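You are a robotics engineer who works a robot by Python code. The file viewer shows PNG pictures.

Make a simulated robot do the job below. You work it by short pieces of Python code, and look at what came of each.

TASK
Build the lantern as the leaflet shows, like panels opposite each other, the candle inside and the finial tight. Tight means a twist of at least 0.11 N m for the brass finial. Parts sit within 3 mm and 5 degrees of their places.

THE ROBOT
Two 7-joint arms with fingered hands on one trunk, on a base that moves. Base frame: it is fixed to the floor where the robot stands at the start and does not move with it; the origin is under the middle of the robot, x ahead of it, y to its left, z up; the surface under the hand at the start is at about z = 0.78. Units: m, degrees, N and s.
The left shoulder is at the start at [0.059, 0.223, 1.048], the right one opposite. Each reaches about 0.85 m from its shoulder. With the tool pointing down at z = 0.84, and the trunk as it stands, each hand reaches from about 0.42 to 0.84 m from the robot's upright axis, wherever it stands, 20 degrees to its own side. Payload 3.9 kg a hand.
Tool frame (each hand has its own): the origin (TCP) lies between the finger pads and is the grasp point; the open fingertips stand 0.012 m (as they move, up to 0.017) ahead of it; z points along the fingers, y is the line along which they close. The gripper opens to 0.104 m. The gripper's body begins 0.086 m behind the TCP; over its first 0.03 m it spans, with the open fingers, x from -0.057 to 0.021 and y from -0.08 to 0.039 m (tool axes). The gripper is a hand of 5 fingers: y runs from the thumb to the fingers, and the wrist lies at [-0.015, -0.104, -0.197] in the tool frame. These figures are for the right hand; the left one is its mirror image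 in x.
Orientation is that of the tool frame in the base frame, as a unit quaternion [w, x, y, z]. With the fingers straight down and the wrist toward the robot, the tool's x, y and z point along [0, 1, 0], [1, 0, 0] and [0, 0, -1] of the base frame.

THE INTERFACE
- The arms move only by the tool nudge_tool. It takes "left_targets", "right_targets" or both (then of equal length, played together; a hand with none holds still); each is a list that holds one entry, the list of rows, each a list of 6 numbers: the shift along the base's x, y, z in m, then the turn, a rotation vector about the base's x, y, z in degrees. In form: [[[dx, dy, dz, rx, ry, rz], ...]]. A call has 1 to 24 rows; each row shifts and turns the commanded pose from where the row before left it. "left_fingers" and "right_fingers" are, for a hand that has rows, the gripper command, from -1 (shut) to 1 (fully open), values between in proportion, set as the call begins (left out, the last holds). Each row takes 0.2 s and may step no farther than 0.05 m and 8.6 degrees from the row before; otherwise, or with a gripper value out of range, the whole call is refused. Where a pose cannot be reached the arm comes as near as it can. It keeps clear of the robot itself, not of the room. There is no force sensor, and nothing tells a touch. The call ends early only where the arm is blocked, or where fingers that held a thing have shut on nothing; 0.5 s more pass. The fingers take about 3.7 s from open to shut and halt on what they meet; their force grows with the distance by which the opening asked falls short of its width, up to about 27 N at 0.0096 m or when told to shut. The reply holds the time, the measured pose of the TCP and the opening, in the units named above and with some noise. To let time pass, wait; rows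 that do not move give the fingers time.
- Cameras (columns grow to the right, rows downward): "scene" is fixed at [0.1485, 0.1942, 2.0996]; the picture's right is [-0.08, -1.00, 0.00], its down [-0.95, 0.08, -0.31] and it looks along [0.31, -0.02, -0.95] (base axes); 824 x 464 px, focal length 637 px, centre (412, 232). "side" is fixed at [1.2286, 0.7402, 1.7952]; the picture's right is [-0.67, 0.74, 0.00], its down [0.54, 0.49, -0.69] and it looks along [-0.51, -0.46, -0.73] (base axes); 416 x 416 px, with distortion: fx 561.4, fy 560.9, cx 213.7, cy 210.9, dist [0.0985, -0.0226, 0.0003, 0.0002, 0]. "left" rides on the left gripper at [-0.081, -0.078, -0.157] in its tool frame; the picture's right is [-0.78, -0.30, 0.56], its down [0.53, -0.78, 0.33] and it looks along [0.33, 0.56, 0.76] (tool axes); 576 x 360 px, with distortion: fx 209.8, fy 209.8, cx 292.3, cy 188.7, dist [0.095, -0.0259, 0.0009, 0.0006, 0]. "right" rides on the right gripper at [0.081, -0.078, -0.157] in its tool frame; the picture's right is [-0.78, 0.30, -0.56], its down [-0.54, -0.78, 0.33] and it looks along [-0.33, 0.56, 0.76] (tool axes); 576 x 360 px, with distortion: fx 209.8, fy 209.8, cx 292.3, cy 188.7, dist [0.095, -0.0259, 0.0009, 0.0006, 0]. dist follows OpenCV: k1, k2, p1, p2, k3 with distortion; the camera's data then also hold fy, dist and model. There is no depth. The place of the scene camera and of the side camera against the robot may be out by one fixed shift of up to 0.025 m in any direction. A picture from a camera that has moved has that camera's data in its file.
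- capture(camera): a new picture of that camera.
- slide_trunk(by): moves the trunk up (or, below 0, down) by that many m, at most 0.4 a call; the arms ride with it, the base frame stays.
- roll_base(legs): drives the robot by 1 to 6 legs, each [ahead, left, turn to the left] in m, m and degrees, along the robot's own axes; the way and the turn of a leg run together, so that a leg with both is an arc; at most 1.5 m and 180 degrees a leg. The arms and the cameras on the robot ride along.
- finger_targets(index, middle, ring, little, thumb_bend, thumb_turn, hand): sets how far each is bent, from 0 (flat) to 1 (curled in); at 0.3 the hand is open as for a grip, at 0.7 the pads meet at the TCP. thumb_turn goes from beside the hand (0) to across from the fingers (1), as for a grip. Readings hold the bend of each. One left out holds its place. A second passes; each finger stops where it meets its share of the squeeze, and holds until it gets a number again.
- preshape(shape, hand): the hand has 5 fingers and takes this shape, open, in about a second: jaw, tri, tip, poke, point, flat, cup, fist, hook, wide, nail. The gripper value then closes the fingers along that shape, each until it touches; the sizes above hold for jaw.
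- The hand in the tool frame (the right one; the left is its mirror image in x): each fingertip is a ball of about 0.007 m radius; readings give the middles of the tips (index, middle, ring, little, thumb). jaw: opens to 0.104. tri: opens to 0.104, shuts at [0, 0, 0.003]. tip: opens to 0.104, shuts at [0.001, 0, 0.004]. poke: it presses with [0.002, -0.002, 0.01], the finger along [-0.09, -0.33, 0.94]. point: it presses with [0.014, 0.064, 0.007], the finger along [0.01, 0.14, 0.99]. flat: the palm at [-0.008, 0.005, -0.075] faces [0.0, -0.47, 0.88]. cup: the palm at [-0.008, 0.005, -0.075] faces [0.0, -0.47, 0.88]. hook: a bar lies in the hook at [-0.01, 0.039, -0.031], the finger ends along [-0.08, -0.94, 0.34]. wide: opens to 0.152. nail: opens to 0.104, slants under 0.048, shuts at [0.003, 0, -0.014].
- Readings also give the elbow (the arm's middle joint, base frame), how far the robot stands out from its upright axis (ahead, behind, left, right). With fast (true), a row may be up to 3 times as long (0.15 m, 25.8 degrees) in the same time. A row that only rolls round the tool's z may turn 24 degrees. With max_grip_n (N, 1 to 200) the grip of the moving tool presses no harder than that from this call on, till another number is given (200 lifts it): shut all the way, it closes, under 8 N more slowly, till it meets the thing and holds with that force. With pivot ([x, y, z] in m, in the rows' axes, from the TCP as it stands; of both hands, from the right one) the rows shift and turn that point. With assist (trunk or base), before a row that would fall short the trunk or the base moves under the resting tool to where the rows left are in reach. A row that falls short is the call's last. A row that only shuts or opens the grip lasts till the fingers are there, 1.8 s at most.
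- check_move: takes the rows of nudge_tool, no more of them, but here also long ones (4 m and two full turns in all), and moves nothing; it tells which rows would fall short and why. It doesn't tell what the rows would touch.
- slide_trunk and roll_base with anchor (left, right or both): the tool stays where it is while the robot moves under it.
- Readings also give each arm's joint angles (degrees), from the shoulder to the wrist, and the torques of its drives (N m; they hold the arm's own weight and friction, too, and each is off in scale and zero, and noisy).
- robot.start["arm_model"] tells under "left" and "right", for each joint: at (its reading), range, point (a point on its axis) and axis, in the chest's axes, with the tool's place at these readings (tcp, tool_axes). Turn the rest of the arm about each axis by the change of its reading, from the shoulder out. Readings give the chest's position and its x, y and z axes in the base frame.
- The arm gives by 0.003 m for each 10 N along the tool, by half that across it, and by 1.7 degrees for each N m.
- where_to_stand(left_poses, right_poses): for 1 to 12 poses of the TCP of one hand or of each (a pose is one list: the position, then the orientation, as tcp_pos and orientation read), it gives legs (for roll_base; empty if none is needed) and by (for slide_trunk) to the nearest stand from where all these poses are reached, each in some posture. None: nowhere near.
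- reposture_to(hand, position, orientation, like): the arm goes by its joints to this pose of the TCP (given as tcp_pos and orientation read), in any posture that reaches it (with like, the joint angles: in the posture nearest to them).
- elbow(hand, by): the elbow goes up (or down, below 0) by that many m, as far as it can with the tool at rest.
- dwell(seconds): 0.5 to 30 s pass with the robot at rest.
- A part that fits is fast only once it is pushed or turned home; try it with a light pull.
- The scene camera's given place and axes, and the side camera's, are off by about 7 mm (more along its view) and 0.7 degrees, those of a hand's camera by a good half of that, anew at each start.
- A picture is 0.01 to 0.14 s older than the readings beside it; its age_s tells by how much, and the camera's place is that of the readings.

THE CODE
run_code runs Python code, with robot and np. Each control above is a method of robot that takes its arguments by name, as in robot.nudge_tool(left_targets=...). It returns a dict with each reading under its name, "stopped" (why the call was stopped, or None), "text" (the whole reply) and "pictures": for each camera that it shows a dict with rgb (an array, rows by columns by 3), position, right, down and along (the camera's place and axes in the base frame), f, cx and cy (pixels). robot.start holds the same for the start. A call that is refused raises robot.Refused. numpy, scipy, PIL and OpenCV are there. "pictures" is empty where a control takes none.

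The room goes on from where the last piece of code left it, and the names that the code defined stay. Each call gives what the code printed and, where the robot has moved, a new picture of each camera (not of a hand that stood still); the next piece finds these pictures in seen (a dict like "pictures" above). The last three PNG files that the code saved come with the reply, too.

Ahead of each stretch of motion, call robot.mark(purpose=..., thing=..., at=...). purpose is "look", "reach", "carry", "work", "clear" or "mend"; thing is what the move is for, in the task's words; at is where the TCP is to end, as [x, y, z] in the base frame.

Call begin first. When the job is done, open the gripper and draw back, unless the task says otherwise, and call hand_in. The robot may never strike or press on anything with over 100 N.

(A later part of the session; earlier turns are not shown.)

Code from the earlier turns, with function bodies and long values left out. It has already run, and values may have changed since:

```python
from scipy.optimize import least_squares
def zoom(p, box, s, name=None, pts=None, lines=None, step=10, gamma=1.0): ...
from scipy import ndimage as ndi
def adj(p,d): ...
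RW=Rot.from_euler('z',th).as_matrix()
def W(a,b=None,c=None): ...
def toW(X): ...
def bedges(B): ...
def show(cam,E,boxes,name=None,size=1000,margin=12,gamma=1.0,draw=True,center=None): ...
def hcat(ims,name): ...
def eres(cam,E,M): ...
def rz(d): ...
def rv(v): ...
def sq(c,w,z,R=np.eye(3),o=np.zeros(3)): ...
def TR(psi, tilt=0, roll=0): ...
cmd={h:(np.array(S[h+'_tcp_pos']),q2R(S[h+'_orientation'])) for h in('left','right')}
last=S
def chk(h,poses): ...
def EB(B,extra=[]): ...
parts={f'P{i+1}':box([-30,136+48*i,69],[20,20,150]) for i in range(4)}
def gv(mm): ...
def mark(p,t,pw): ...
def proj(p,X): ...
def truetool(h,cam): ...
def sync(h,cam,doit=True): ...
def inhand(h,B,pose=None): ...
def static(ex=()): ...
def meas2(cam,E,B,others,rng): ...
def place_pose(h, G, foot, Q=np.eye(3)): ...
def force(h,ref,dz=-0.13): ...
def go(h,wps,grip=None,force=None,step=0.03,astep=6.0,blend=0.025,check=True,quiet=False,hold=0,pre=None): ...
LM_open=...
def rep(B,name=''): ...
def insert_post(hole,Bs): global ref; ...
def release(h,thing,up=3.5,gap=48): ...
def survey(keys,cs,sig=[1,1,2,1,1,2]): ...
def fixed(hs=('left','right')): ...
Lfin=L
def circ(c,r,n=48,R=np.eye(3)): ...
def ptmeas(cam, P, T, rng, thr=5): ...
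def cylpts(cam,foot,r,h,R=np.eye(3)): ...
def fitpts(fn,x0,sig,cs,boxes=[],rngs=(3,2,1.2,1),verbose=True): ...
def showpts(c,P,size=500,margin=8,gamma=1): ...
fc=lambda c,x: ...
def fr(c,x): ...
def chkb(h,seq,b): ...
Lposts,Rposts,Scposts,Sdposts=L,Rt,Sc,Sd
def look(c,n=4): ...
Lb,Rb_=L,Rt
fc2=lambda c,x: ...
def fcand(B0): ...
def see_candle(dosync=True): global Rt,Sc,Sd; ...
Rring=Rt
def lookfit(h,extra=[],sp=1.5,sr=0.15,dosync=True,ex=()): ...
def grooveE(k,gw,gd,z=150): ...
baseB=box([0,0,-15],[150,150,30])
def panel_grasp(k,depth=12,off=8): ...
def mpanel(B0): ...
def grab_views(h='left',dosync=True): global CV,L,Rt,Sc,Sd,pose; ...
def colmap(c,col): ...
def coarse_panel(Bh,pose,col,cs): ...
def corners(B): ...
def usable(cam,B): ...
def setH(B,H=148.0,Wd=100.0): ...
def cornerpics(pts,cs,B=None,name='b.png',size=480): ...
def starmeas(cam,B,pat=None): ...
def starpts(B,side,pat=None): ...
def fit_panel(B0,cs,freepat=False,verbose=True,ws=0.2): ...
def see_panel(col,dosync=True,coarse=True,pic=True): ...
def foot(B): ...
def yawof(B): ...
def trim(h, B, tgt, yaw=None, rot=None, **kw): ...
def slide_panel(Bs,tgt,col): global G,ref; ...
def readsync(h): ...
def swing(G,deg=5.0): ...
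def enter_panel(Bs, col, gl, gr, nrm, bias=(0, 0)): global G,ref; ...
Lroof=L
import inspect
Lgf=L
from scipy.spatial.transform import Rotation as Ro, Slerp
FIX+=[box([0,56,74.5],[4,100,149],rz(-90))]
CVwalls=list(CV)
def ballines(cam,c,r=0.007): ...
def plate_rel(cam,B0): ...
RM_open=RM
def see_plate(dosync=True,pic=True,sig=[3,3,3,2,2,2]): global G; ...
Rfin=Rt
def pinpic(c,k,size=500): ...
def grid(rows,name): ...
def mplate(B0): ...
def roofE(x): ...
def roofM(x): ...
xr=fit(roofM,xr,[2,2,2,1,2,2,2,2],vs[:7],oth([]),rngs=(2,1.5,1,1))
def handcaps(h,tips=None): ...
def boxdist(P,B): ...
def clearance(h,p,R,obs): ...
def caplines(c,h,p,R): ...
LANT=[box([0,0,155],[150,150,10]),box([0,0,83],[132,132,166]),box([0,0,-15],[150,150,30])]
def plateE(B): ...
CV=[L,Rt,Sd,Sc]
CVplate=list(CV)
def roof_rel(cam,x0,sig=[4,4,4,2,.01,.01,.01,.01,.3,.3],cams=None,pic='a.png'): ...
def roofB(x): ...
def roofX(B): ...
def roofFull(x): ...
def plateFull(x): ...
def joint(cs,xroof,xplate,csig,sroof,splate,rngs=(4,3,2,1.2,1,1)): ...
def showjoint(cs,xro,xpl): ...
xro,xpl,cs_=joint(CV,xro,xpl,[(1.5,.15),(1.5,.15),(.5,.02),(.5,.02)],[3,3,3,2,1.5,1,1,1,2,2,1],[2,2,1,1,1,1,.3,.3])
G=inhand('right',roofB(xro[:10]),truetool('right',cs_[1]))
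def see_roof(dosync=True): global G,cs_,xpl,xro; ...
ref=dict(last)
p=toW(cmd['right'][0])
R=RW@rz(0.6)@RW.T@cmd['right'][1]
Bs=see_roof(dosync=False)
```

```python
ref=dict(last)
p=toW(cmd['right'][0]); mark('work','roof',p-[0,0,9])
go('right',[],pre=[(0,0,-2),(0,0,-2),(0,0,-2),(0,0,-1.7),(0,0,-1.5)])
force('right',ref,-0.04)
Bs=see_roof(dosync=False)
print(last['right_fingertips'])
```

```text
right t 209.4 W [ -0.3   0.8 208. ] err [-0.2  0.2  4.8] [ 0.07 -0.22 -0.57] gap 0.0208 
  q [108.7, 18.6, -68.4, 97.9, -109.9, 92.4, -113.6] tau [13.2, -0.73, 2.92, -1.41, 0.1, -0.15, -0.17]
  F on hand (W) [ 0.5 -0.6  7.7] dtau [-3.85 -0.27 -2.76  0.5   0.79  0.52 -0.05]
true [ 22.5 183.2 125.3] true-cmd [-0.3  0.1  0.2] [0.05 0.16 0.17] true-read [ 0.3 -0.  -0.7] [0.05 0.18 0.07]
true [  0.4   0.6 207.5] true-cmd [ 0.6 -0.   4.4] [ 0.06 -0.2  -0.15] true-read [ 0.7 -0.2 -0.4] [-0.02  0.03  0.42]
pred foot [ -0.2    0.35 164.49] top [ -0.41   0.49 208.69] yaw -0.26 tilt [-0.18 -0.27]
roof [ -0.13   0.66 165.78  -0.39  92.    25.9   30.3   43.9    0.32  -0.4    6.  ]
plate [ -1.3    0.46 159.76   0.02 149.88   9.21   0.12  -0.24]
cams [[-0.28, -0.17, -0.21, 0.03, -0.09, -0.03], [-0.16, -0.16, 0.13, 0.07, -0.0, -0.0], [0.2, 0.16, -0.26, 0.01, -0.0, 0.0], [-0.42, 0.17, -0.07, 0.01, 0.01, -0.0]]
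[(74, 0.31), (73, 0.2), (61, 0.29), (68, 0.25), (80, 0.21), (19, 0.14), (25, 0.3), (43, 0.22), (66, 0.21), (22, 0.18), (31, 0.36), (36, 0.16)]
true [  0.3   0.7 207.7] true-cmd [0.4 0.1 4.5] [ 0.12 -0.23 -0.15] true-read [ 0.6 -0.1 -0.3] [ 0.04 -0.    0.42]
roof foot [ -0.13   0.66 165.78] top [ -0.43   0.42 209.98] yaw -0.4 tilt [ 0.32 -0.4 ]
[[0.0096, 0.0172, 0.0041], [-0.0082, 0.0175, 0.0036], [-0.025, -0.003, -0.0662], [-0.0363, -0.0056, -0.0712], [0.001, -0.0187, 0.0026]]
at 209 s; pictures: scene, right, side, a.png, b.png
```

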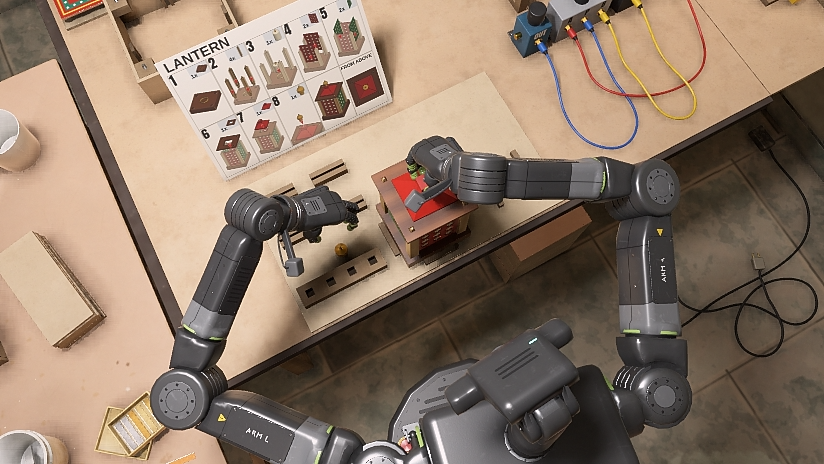

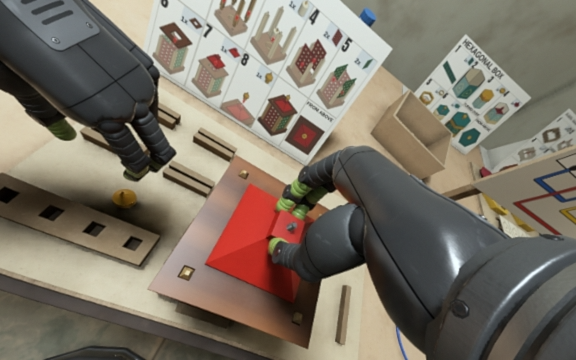

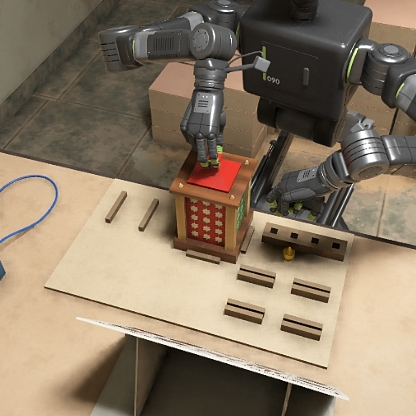

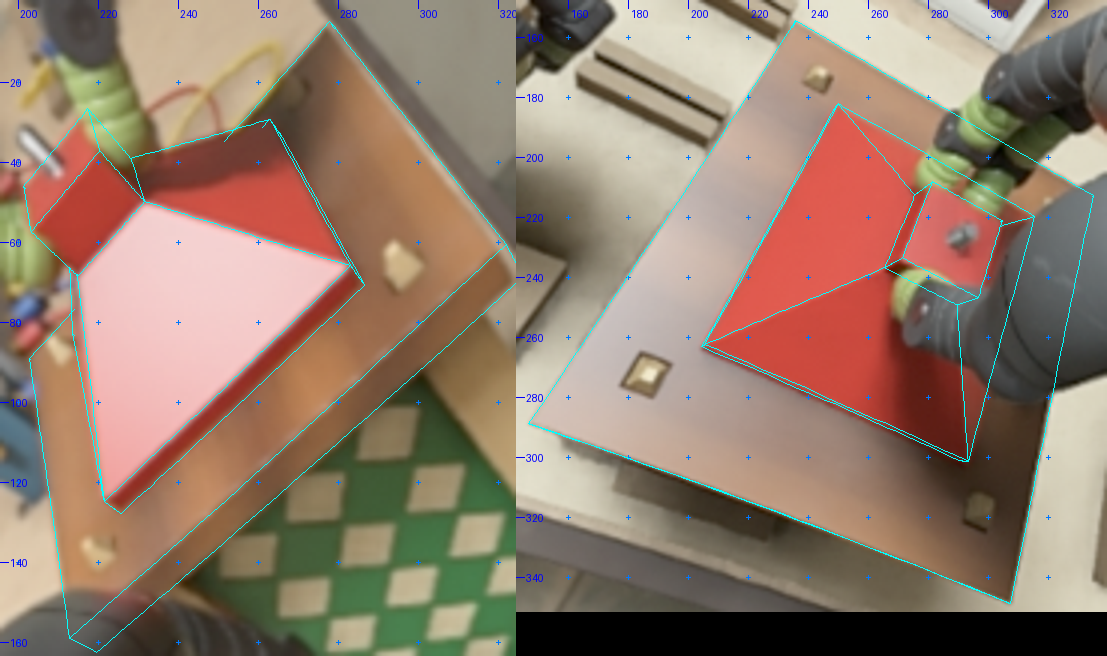

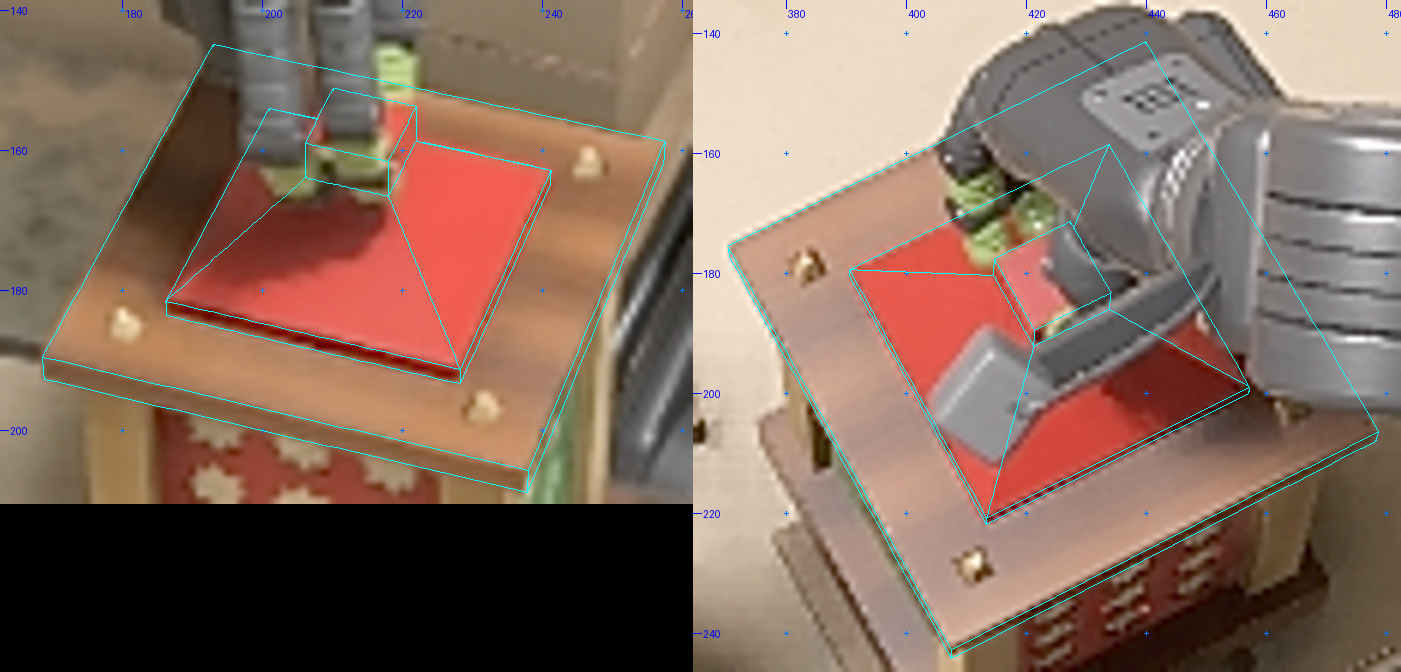

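```python
CVroof=list(cs_)
fc=np.array([22.5,183.3,-6.])
def patch(c,ctr,r=30,size=400,lines=None,gamma=0.7):
    uv=proj(c,W(np.array([ctr+np.array(d)*r for d in [(0,0,0),(1,0,0),(0,1,0),(0,0,1)]]))); rr=int(np.linalg.svd(uv[1:]-uv[0])[1][0])+1; u=uv[0].round().astype(int)
    return zoom(c,(u[0]-rr,u[1]-rr,u[0]+rr,u[1]+rr),size/(2*rr),lines=lines,gamma=gamma,step=100)
vf=[Lfin,Rring,Lb,Lposts,Lroof,Rfin,cs_[1],cs_[0],CVplate[2],CVwalls[3]]
for c in vf:
    d=toW(np.array(c['position']))-fc; print(np.round(d), round(np.degrees(np.arcsin(d[2]/np.linalg.norm(d)))))
grid([[patch(c,fc,size=330) for c in vf[i:i+5]] for i in (0,5)],'a.png')
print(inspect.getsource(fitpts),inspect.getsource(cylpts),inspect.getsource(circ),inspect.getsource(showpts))
zoom(Lgf,(250,100,330,215),8,'b.png')
```

```text
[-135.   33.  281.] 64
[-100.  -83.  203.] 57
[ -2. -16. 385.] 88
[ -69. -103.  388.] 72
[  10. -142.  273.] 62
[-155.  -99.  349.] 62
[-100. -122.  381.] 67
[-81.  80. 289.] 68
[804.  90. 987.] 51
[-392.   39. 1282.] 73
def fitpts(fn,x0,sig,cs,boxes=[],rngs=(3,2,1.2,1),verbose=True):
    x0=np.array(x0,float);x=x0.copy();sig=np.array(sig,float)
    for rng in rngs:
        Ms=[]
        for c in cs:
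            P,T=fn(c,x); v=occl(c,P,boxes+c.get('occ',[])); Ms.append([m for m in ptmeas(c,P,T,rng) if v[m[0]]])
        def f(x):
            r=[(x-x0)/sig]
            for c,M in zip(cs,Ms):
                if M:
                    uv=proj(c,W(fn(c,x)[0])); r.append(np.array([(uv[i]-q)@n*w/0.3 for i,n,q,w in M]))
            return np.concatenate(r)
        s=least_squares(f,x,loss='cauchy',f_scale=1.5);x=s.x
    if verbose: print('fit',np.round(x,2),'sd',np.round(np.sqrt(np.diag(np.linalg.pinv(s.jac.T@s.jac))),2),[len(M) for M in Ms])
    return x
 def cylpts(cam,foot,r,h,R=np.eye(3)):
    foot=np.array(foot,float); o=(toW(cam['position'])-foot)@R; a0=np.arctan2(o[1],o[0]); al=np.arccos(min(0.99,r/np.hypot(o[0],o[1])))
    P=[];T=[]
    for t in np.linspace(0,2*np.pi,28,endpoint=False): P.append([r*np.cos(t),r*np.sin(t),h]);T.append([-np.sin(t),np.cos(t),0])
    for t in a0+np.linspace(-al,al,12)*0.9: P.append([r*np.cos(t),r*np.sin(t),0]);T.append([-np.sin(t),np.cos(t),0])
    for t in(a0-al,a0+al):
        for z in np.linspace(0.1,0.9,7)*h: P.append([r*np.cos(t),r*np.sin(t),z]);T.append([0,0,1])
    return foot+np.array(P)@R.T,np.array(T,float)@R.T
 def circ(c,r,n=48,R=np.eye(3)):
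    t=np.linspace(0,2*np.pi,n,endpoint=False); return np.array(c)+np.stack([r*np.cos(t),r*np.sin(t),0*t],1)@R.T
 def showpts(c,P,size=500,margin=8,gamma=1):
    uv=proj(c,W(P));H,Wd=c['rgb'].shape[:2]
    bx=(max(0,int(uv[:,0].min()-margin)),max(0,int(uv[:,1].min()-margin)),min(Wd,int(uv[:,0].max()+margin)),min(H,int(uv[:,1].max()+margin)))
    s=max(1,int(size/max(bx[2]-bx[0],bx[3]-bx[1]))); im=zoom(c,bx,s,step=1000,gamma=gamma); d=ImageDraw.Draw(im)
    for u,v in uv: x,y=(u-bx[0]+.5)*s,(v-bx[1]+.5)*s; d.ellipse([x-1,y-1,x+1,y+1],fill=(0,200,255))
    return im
at 209 s; pictures: a.png, b.png
```

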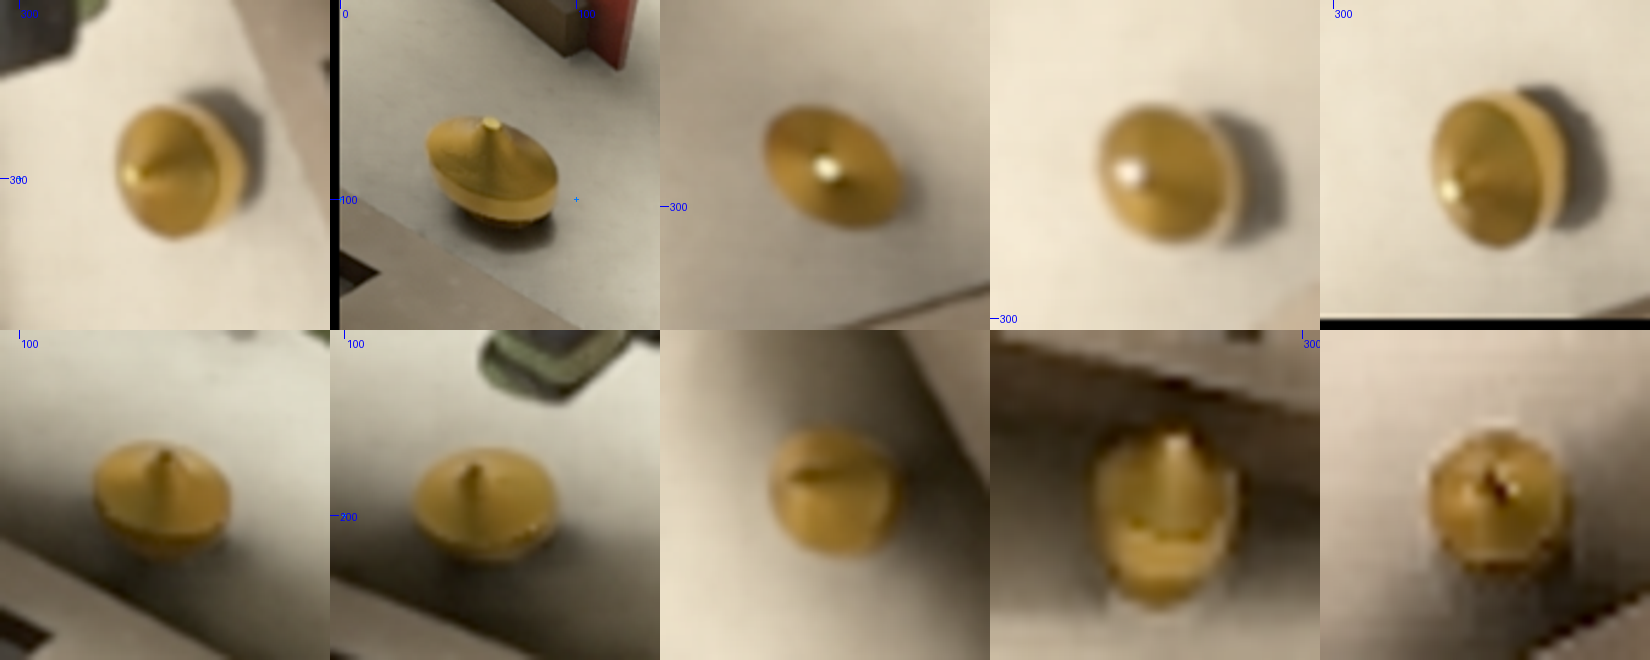

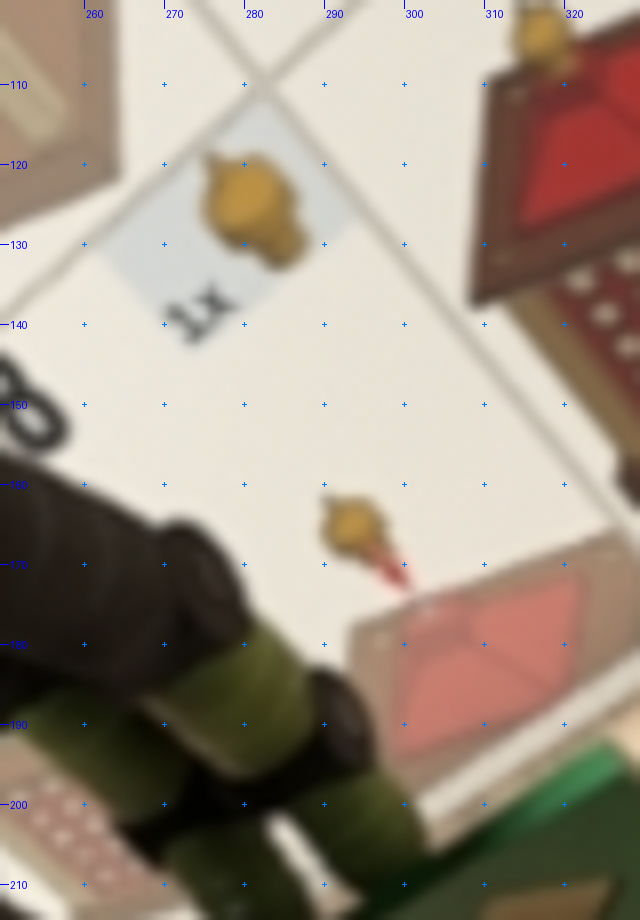

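```python
def finfn(c,x):
    P,T=cylpts(c,(x[0],x[1],x[2]),x[3],x[4]-x[2]); return P,T
vf2=[Lfin,Rring,Lb,Lposts,Rfin,CVplate[2],CVwalls[3]]
xf=fitpts(finfn,[22.5,183.3,-11,14,-1],[2,2,3,1,3],vf2,[],rngs=(2.5,2,1.2,1))
for c in (Rring,Lfin,Lroof): fitpts(finfn,xf,[2,2,3,1,.01],[c],[],rngs=(2.5,2,1.2,1))
hcat([showpts(c,np.vstack([finfn(c,xf)[0],[[xf[0],xf[1],16]],circ((xf[0],xf[1],-28),8,12)]),size=330,margin=4,gamma=0.7) for c in (Lfin,Rring,Rfin,CVplate[2],Lroof)],'a.png')
st=np.array([xro[0]-0.3,xro[1]-0.25,209.8])
ln=[W(circ(st+[0,0,z],2.5,25)[list(range(25))+[0]]) for z in (0,12)]
grid([[patch(c,st+[0,0,6],r=12,size=400,lines=l) for c in (cs_[0],cs_[1],cs_[3])] for l in (None,ln)],'b.png')
```

```text
fit [ 22.28 183.28 -14.45  13.12  -3.44] sd [0.06 0.05 0.24 0.03 0.18] [50, 52, 50, 53, 41, 51, 54]
fit [ 22.57 183.45 -14.84  13.19  -3.44] sd [0.08 0.07 0.3  0.04 0.01] [54]
fit [ 21.93 183.66 -16.34  13.05  -3.44] sd [0.12 0.08 0.62 0.07 0.01] [54]
fit [ 21.6  182.72 -16.61  13.03  -3.44] sd [0.06 0.11 0.61 0.06 0.01] [52]
at 209 s; pictures: a.png, b.png
```

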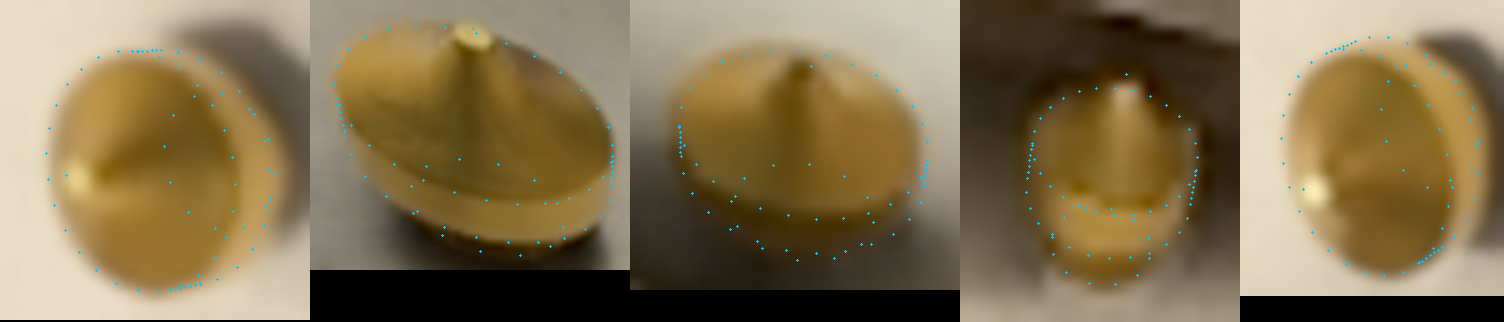

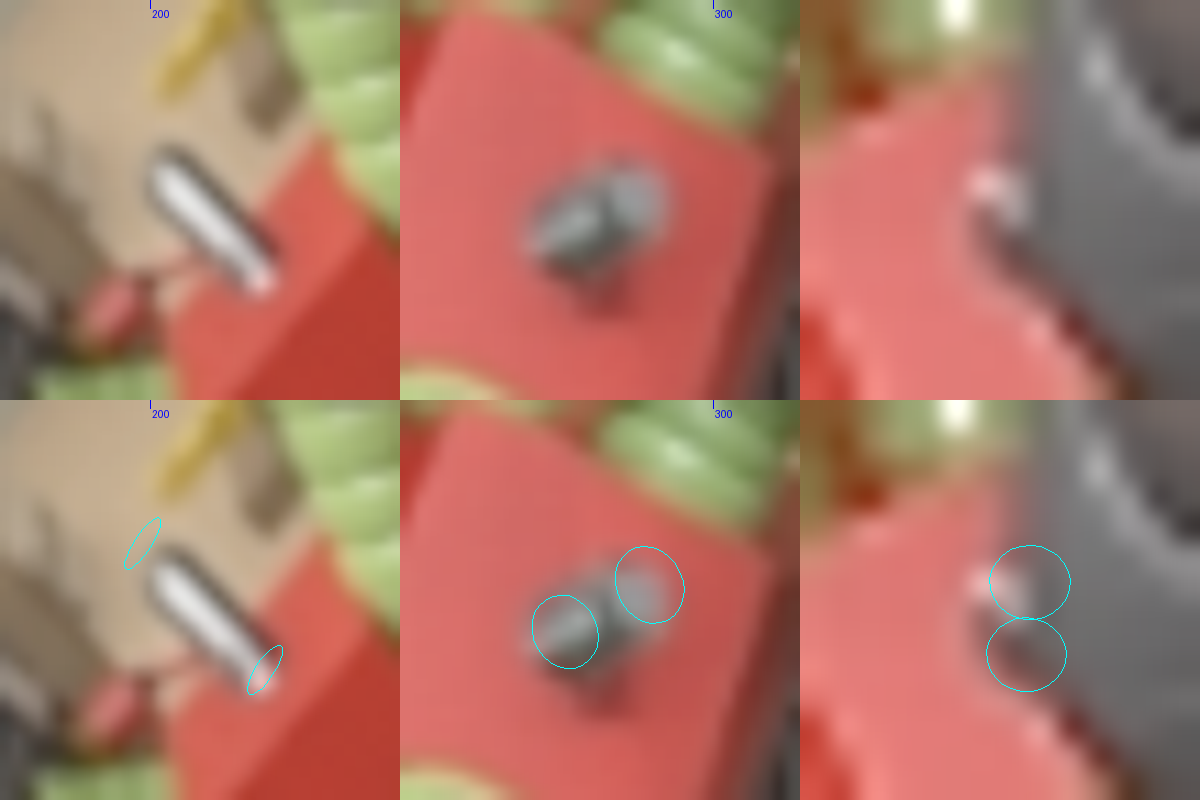

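```python
cR=cs_[1]; p0,R0=truetool('right',cR)
def camat(c,pose0,p,R):
    Q=R@pose0[1].T; d={k:v for k,v in c.items() if k not in('F','M','E')}
    d['position']=p+Q@(np.array(c['position'])-pose0[0])
    for k in('right','down','along'): d[k]=Q@np.array(c[k])
    return d
def cappts(h,p,R):
    return np.vstack([np.c_[p+np.linspace(a,b,4)@(RW.T@R).T,[r]*4] for a,b,r in handcaps(h)])
sweep=np.vstack([cappts('left',np.array([0,0,z]),TR(ps)) for ps in range(-135,46,15) for z in (235,260)])
res=[]
for roll in (20,28,35):
  for tilt in (-10,0,10):
    for psi in (10,20):
      R=TR(psi,tilt,roll)
      for a in range(-90,91,30):
        for b in range(-240,-119,20):
          for z in range(90,201,20):
            p=np.array([a,b,z],float); c=camat(cR,(p0,R0),W(p),R)
            uv=proj(c,W(np.array([[0,0,220],[0,0,265],[0,0,221],[0,0,160.]])))
            if uv[:,0].min()<45 or uv[:,1].min()<12 or uv[:,0].max()>300: continue
            d=toW(c['position'])-[0,0,220]; el=np.degrees(np.arcsin(d[2]/np.linalg.norm(d)))
            if -(d@(RW.T@c['along']))<0.5*np.linalg.norm(d): continue
            P=cappts('right',p,R); cl=(np.linalg.norm(P[:,None,:3]-sweep[None,:,:3],axis=2)-P[:,None,3]-sweep[None,:,3]).min()
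            cl2=min((boxdist(P[:,:3],B)-P[:,3]).min() for B in LANT)
            if cl<40 or cl2<35: continue
            res.append((round(float(np.linalg.norm(d))),round(el),round(np.degrees(np.arctan2(d[1],d[0]))%360),round(cl),round(cl2),(a,b,z),(psi,tilt,roll),uv[0].round().tolist()))
for roll in (20,28,35):
    for r in sorted([r for r in res if r[6][2]==roll],key=lambda r:r[0]+3*r[1]-0.5*r[2])[:5]: print(r)
# are the torque readings fresh on each picture?
for i in range(4):
    r=robot.capture(camera='side'); print(r.get('left_joint torques'), r.get('time_s'))
```

```text
(220, 30, 235, 43, 43, (0, -140, 170), (20, -10, 20), [174.0, 91.0])
(225, 29, 224, 46, 45, (-30, -140, 170), (10, -10, 20), [177.0, 88.0])
(236, 28, 228, 57, 43, (-30, -140, 170), (20, -10, 20), [204.0, 85.0])
(250, 26, 232, 71, 62, (-30, -160, 170), (20, -10, 20), [188.0, 73.0])
(245, 27, 219, 67, 45, (-60, -140, 170), (10, -10, 20), [202.0, 80.0])
(201, 27, 245, 46, 44, (30, -140, 150), (10, -10, 28), [95.0, 105.0])
(214, 25, 249, 58, 41, (30, -140, 150), (20, -10, 28), [128.0, 92.0])
(214, 25, 237, 57, 44, (0, -140, 150), (10, -10, 28), [138.0, 92.0])
(225, 24, 241, 66, 41, (0, -140, 150), (20, -10, 28), [168.0, 84.0])
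(223, 30, 249, 44, 43, (30, -140, 170), (20, -10, 28), [138.0, 117.0])
(216, 24, 249, 61, 44, (30, -140, 150), (10, -10, 35), [101.0, 123.0])
(228, 23, 253, 70, 42, (30, -140, 150), (20, -10, 35), [131.0, 110.0])
(228, 23, 241, 69, 44, (0, -140, 150), (10, -10, 35), [140.0, 109.0])
(220, 29, 259, 45, 42, (30, -140, 150), (20, 0, 35), [116.0, 114.0])
(238, 22, 245, 79, 42, (0, -140, 150), (20, -10, 35), [168.0, 100.0])
None None
None None
None None
None None
at 209 s; pictures: none, as the robot has not moved
```

```python
Rpark=TR(20,-10,28); ppark=np.array([10,-155,150.])
p=toW(cmd['right'][0]); R=cmd['right'][1]
sl=Slerp([0,1],Ro.from_matrix([R,Rpark]))
wps=[(np.array([p[0],p[1]-3,232]),R),(np.array([5,-105,218.]),sl(0.55).as_matrix()),(ppark,Rpark)]
ROOF=roofFull(xro)[1]+roofFull(xro)[2]
for i in range(2):
    s2=Slerp([0,1],Ro.from_matrix([wps[i][1],wps[i+1][1]]))
    print([clearance('right',wps[i][0]*(1-t)+wps[i+1][0]*t,s2(t).as_matrix(),LANT+ROOF)[0] for t in np.linspace(0,1,6)])
t=chk('right',[(W(a),b) for a,b in wps])['text']; print(t[:300]); assert t.startswith('every')
release('right','roof',5.0,42)
mark('clear','roof',ppark)
go('right',wps,blend=0.012)
FIX+=ROOF; RM=RM_open
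Rt=lookfit('right'); L=lookfit('left'); Sd,Sc=fixed(); CV=[L,Rt,Sd,Sc]
FIXsave=list(FIX); FIX=FIX[:-len(ROOF)]
xro,xpl,cs_=joint(CV,xro,xpl,[(1.5,.15),(1.5,.15),(.5,.02),(.5,.02)],[3,3,3,2,.01,.01,.01,.01,2,2,.01],[1,1,.3,1,.01,.01,.1,.1],rngs=(3,2,1.2,1,1)); showjoint(cs_,xro,xpl)
FIX=FIXsave
```

```text
[np.float64(10.3), np.float64(9.9), np.float64(17.1), np.float64(33.6), np.float64(45.2), np.float64(50.4)]
[np.float64(50.4), np.float64(44.5), np.float64(40.2), np.float64(41.2), np.float64(47.2), np.float64(56.5)]
every row is in reach
right fingertips at the last pose, as now bent (base frame): [[0.66, 0.018, 0.973], [0.671, 0.009, 0.965], [0.683, -0.047, 1.014], [0.691, -0.057, 1.013], [0.64, -0.011, 0.964]]
right t 213.5 W [   9.6 -154.8  149.9] err [-0.4  0.2 -0.1] [-0.15  0.1  -0.66] gap 0.0417 
  q [81.9, 46.9, -50.6, 95.5, -85.3, 65.1, -162.7] tau [16.32, 1.33, 5.43, 0.84, 0.23, -1.0, -0.04]
true [  12.1 -155.9  149.9] true-cmd [ 2.1 -0.9 -0.1] [-0.24 -0.09 -0.33] true-read [ 2.5 -1.1 -0. ] [-0.1  -0.2   0.33]
true [ 22.6 182.3 125.4] true-cmd [-0.3 -0.8  0.3] [0.11 0.11 0.14] true-read [ 1.7 -0.2  0.3] [0.1  0.13 0.04]
roof [ -0.36   0.32 166.15  -0.77  92.    25.9   30.3   43.9    0.15  -0.27   5.53]
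plate [ -0.66   0.   159.95  -0.25 149.88   9.21  -0.06  -0.23]
cams [[-0.71, 0.63, 0.33, 0.03, -0.19, -0.1], [0.19, 0.52, -0.25, -0.04, 0.11, -0.14], [0.54, 0.27, -0.11, 0.01, 0.0, 0.0], [-0.28, -0.08, 1.11, 0.01, 0.01, -0.01]]
[(87, 0.23), (67, 0.32), (61, 0.29), (121, 0.17), (125, 0.12), (87, 0.25), (40, 0.21), (54, 0.16), (65, 0.21), (52, 0.13), (57, 0.29), (41, 0.14)]
at 213 s; pictures: scene, right, side, a.png, b.png
```

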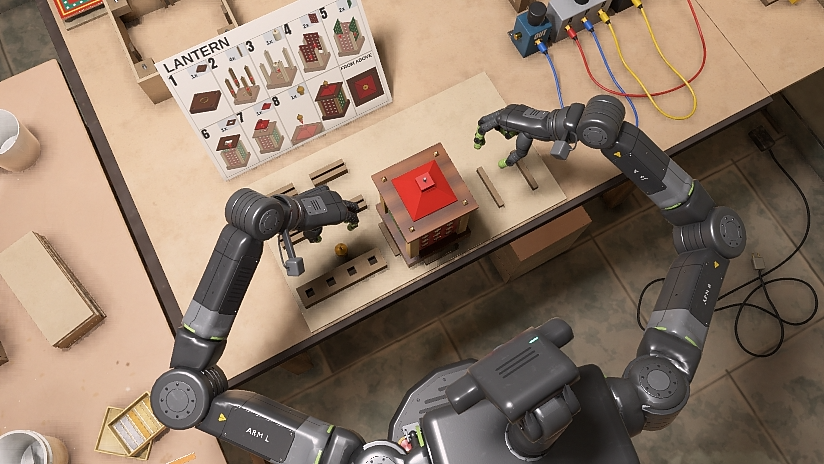

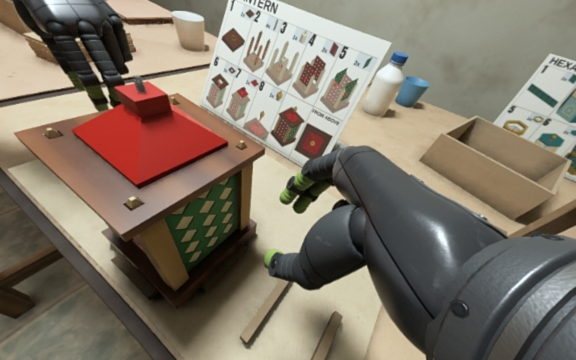

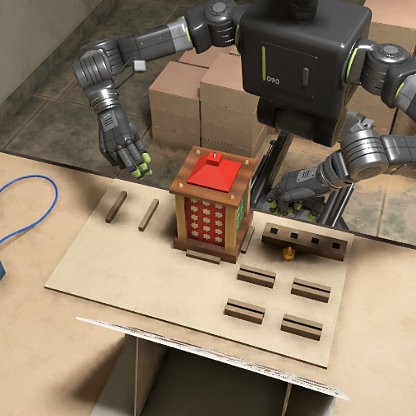

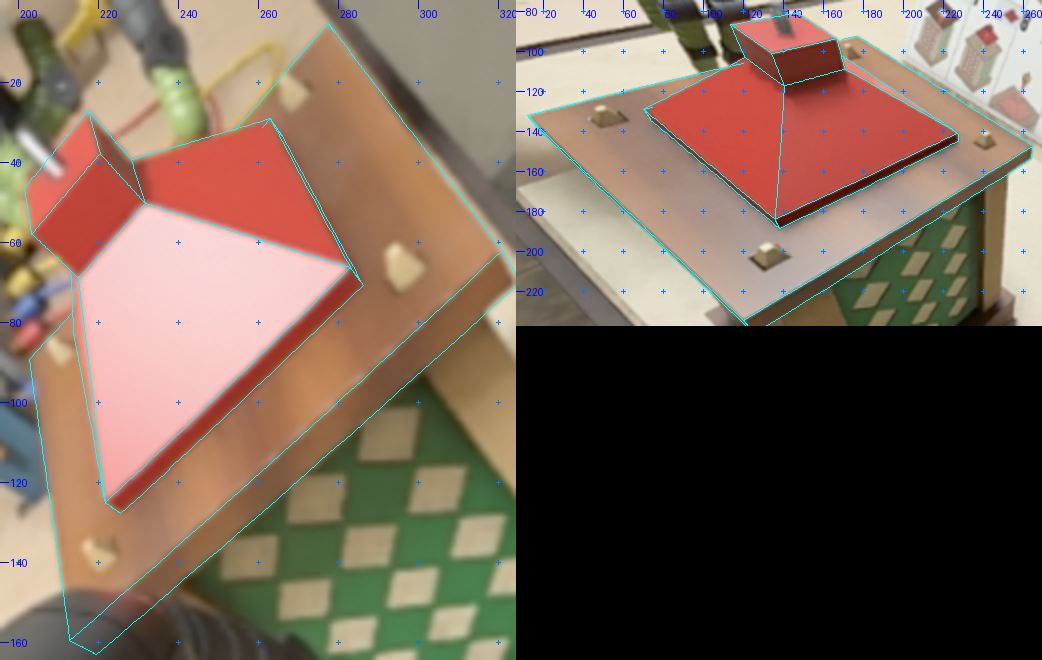

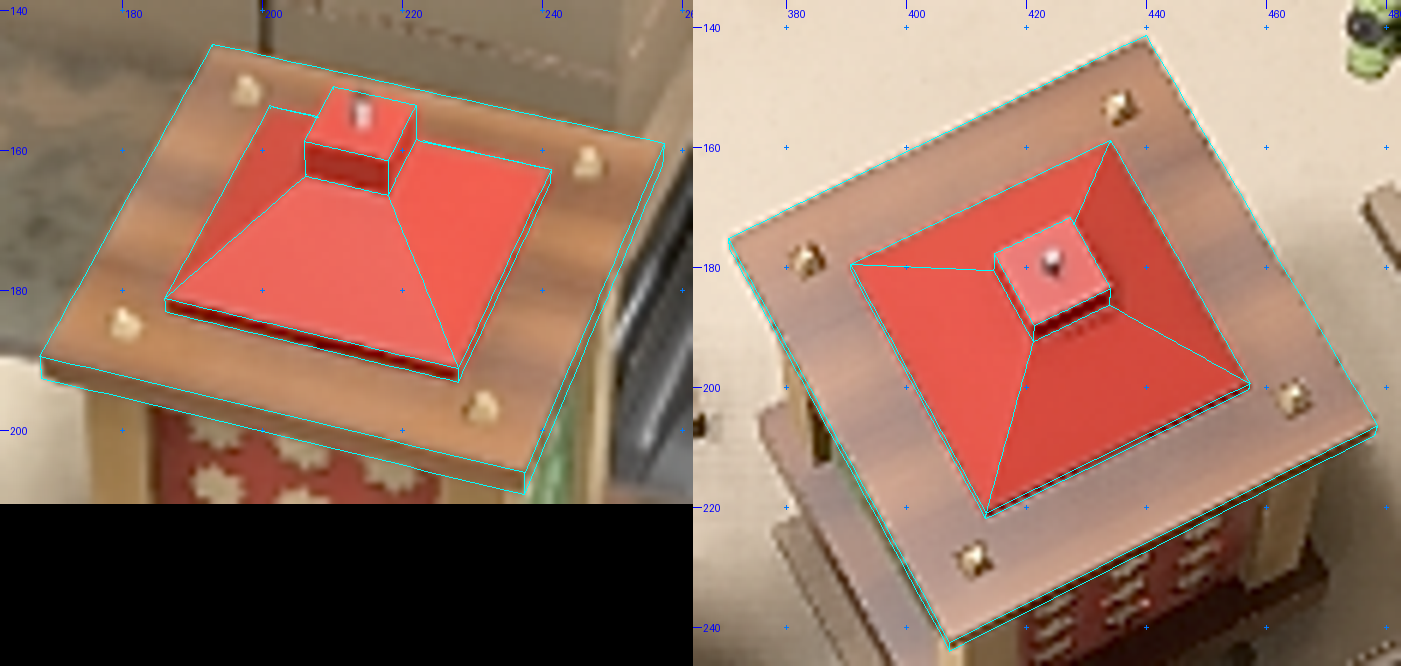

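```python
CVdone=list(cs_); Rstud=cs_[1]
parts['plate']=plateFull(xpl)[1][0]
FIX=FIX[:-len(ROOF)]; ROOF=roofFull(xro)[1]+roofFull(xro)[2]; FIX0=list(FIX); FIX=FIX0+ROOF[2:]
def static(ex=()):
    E,B=EB([baseB]+[v for k,v in parts.items() if k not in ex])
    if 'roof' not in ex and 'plate' not in ex:
        Er,Br,_=roofFull(xro); E=E+Er; B=B+Br
    return E,B
Rf=TR(-90); gf=np.array([22.3,183.9,-4.8])
seq=[(gf,Rf),(gf+[0,0,230],TR(-60)),((0,0,275),TR(0)),((0,0,245),TR(40)),((0,0,235),TR(-20)),((0,0,235),TR(-80)),((0,0,235),TR(-120)),((0,0,235),TR(-135)),((0,0,235),TR(-150)),((0,0,235),TR(-165))]
print(chk('left',[(W(np.array(a,float)),b) for a,b in seq])['text'][:500])
print(chk('left',[(W(np.array(a,float)),b) for a,b in seq[:4]+[((0,0,245),TR(ps)) for ps in (50,60,70,80,90)]])['text'][:500])
print(clearance('left',gf,Rf,LANT+FIX0[:9]))
mark('reach','finial',gf)
go('left',[(gf+[0,0,24],Rf)],grip=gv(40),step=0.025)
LM=LM_open; L=lookfit('left'); 
x=fitpts(finfn,xf,[2,2,.01,.01,.01],[L],[],rngs=(2.5,2,1.2,1))
x2=fitpts(finfn,x,[2,2,2,.5,2],[L],[],rngs=(2,1.2,1))
hcat([showpts(L,finfn(L,x)[0],size=500,margin=8,gamma=0.7),patch(L,fc,r=22,size=500)],'a.png')
```

```text
every row is in reach
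left fingertips at the last pose, as now bent (base frame): [[0.551, 0.123, 1.05], [0.562, 0.109, 1.05], [0.603, 0.121, 1.109], [0.61, 0.114, 1.116], [0.607, 0.157, 1.051]]
left hand would fall short: row 9 (row 9: the arm would meet the robot's body; short by 0.0 m and 6.0 degrees; the last pose is in reach with the trunk moved by 0.05 m; with assist the robot looks for a place from which the rows are in reach)
left fingertips at the last pose, as now bent (base frame): [[0.576, 0.169, 1.06], [0.56, 0.162, 1.06], [0.562, 0.12, 1.119], [0.552, 0.114, 1.126], [0.595, 0.106, 1.061]]
(np.float64(12.9), 9)
left t 215.1 W [ 21.3 185.2  19.4] err [-1.   1.3  0.2] [-0.02 -0.11 -0.22] gap 0.0391 
  q [88.8, 58.5, -77.2, 99.5, 108.6, -65.2, -42.0] tau [12.61, 2.02, 6.64, 0.98, 0.5, 0.56, 0.04]
true [ 21.4 185.   19.7] true-cmd [-0.9  1.1  0.5] [-0.19 -0.09 -0.15] true-read [ 0.1 -0.1  0.3] [-0.17  0.02  0.07]
fit [ 22.5  182.37 -14.45  13.12  -3.44] sd [0.13 0.12 0.01 0.01 0.01] [45]
fit [ 22.34 182.69 -15.15  13.15  -2.9 ] sd [0.62 0.63 1.47 0.13 1.34] [45]
at 215 s; pictures: scene, left, side, a.png
```

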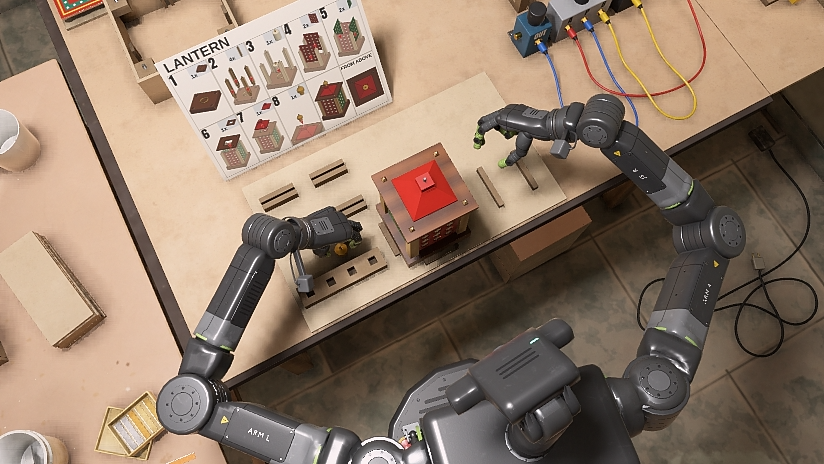

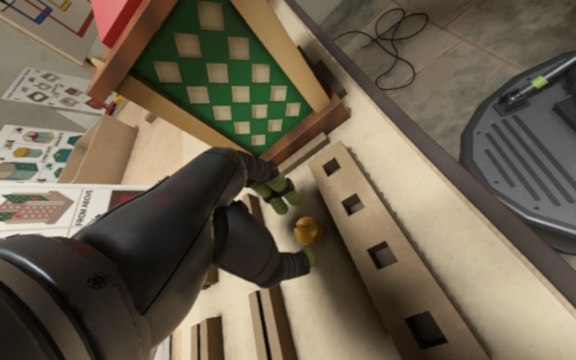

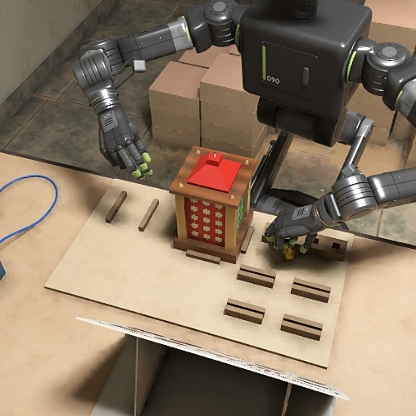

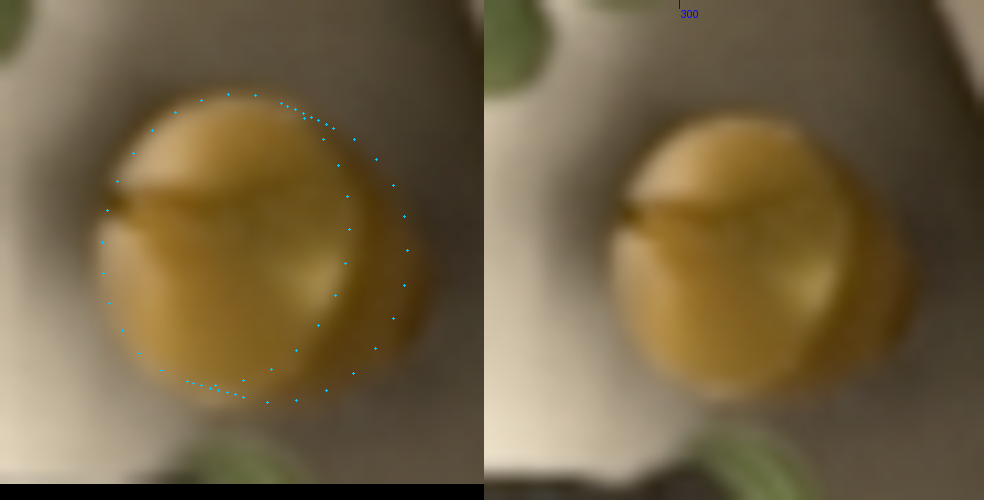

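```python
Lf1=L
go('left',[(np.array([22.4,183.4,-4.2]),cmd['left'][1])],step=0.008)
L=lookfit('left'); Lf2=L
x=fitpts(finfn,xf,[2,2,.01,.01,.01],[L],[],rngs=(2.5,2,1.2,1))
p,R=truetool('left',L)
tips=[p+R@np.array(t) for t in last['left_fingertips']]
print([toW(t).round(1) for t in tips])
Sd,Sc=fixed()
ln=[W(circ((x[0],x[1],z),13.1,25)[list(range(25))+[0]]) for z in (-3.44,-12)]
hcat([patch(L,fc,r=36,size=600,lines=ln+[ballines(L,t) for t in tips]),patch(Sd,fc,r=36,size=600,lines=ln+[ballines(Sd,t) for t in tips])],'a.png')
```

```text
left t 216.5 W [ 20.8 181.6  -4.2] err [-1.6 -1.8 -0. ] [ 0.17 -0.02 -0.07] gap 0.0391 
  q [86.1, 57.9, -77.7, 98.9, 107.2, -62.9, -43.2] tau [12.33, 1.63, 6.43, 0.76, 0.47, 0.61, -0.01]
true [ 21.9 182.6  -3.4] true-cmd [-0.5 -0.8  0.8] [0.27 0.08 0.15] true-read [1.2 1.  0.8] [0.1  0.1  0.23]
fit [ 23.05 183.12 -14.45  13.12  -3.44] sd [0.12 0.13 0.01 0.01 0.01] [46]
[array([ 13.4, 155.9,  -7.5]), array([ 31. , 155.6,  -7.8]), array([ 46.6, 189.4,  51.9]), array([ 57.6, 190.1,  59.1]), array([ 21.4, 210.1,  -6.4])]
at 217 s; pictures: scene, left, side, a.png
```

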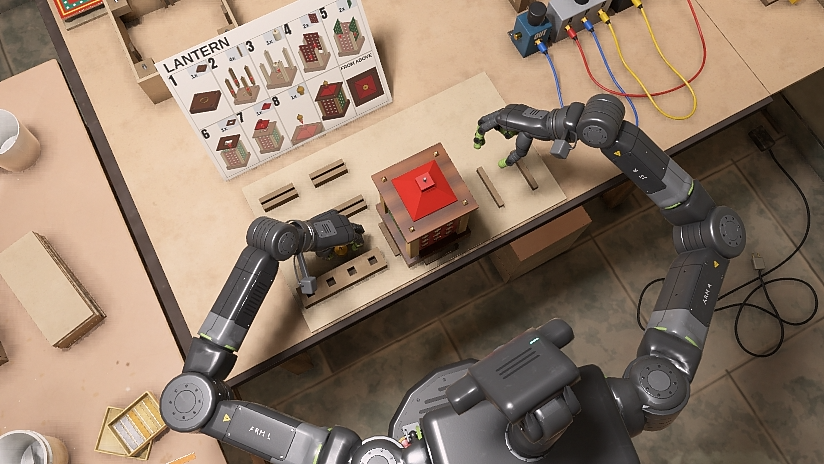

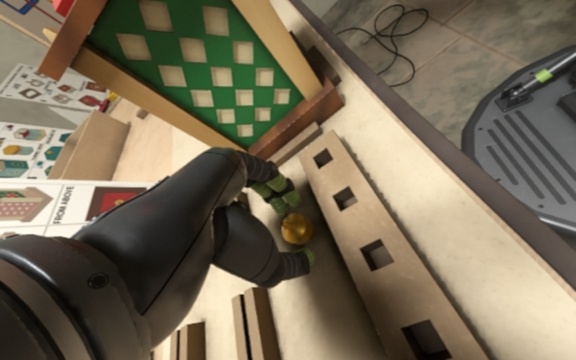

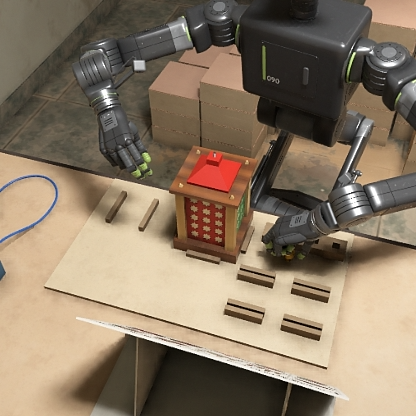

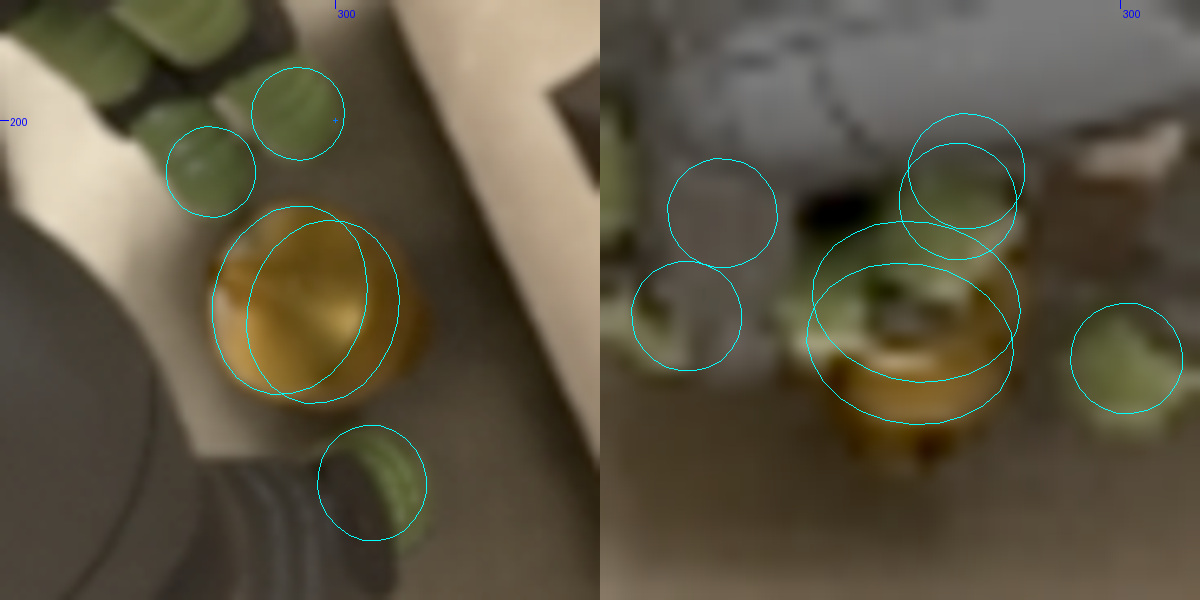

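```python
go('left',[],pre=[(0.8,1.2,-0.6)],grip=-1,force=9,hold=3)
print(last['left_fingertips'])
assert 0.016<last['left_finger_gap']<0.027
mark('carry','finial',(-0.6,0.2,240))
go('left',[],pre=[(0,0,3),(0,0,6),(0,0,9)])
print(last['left_fingertips'])
L=lookfit('left'); Lf3=L
p,R=truetool('left',L)
tips=[p+R@np.array(t) for t in last['left_fingertips']]
Sd,Sc=fixed()
ctr=toW(p+R@np.array([0,0.0007,0.0035]))
ln=[W(circ(ctr+[0,0,z],r,25)[list(range(25))+[0]]) for z,r in ((4.3,13.1),(-4.3,13.1),(22.7,1.5),(-21,8))]
grid([[patch(L,ctr,r=30,size=450,lines=l),patch(Sd,ctr,r=30,size=450,lines=l)] for l in (None,ln)],'a.png')
```

```text
left t 217.8 W [ 23.2 181.   -5.2] err [ 0.4 -2.8 -1.2] [-0.1  -0.1  -0.23] gap 0.0215 
  q [86.0, 57.9, -77.6, 98.5, 107.3, -62.9, -43.5] tau [12.4, 2.27, 6.71, 1.15, 0.53, 0.61, 0.02]
[[-0.0091, 0.0172, 0.0041], [0.009, 0.0148, 0.0044], [0.0234, -0.007, -0.0584], [0.0368, -0.0081, -0.064], [0.0004, -0.019, 0.0032]]
left t 219.0 W [ 21.7 184.3  12.7] err [-1.   0.5 -1.3] [-0.1  -0.1  -0.11] gap 0.0205 
  q [87.5, 58.2, -76.6, 98.8, 108.0, -65.0, -42.6] tau [12.82, 1.72, 6.67, 0.64, 0.6, 0.57, 0.0]
[[-0.0091, 0.0172, 0.0041], [0.0098, 0.0158, 0.0038], [0.0249, -0.006, -0.065], [0.0371, -0.0061, -0.0705], [-0.0002, -0.0184, 0.0028]]
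true [ 23.7 185.   13. ] true-cmd [ 1.   1.2 -1. ] [-0.21 -0.05 -0.07] true-read [2.  0.7 0.3] [-0.11  0.05  0.05]
at 219 s; pictures: scene, left, side, a.png
```

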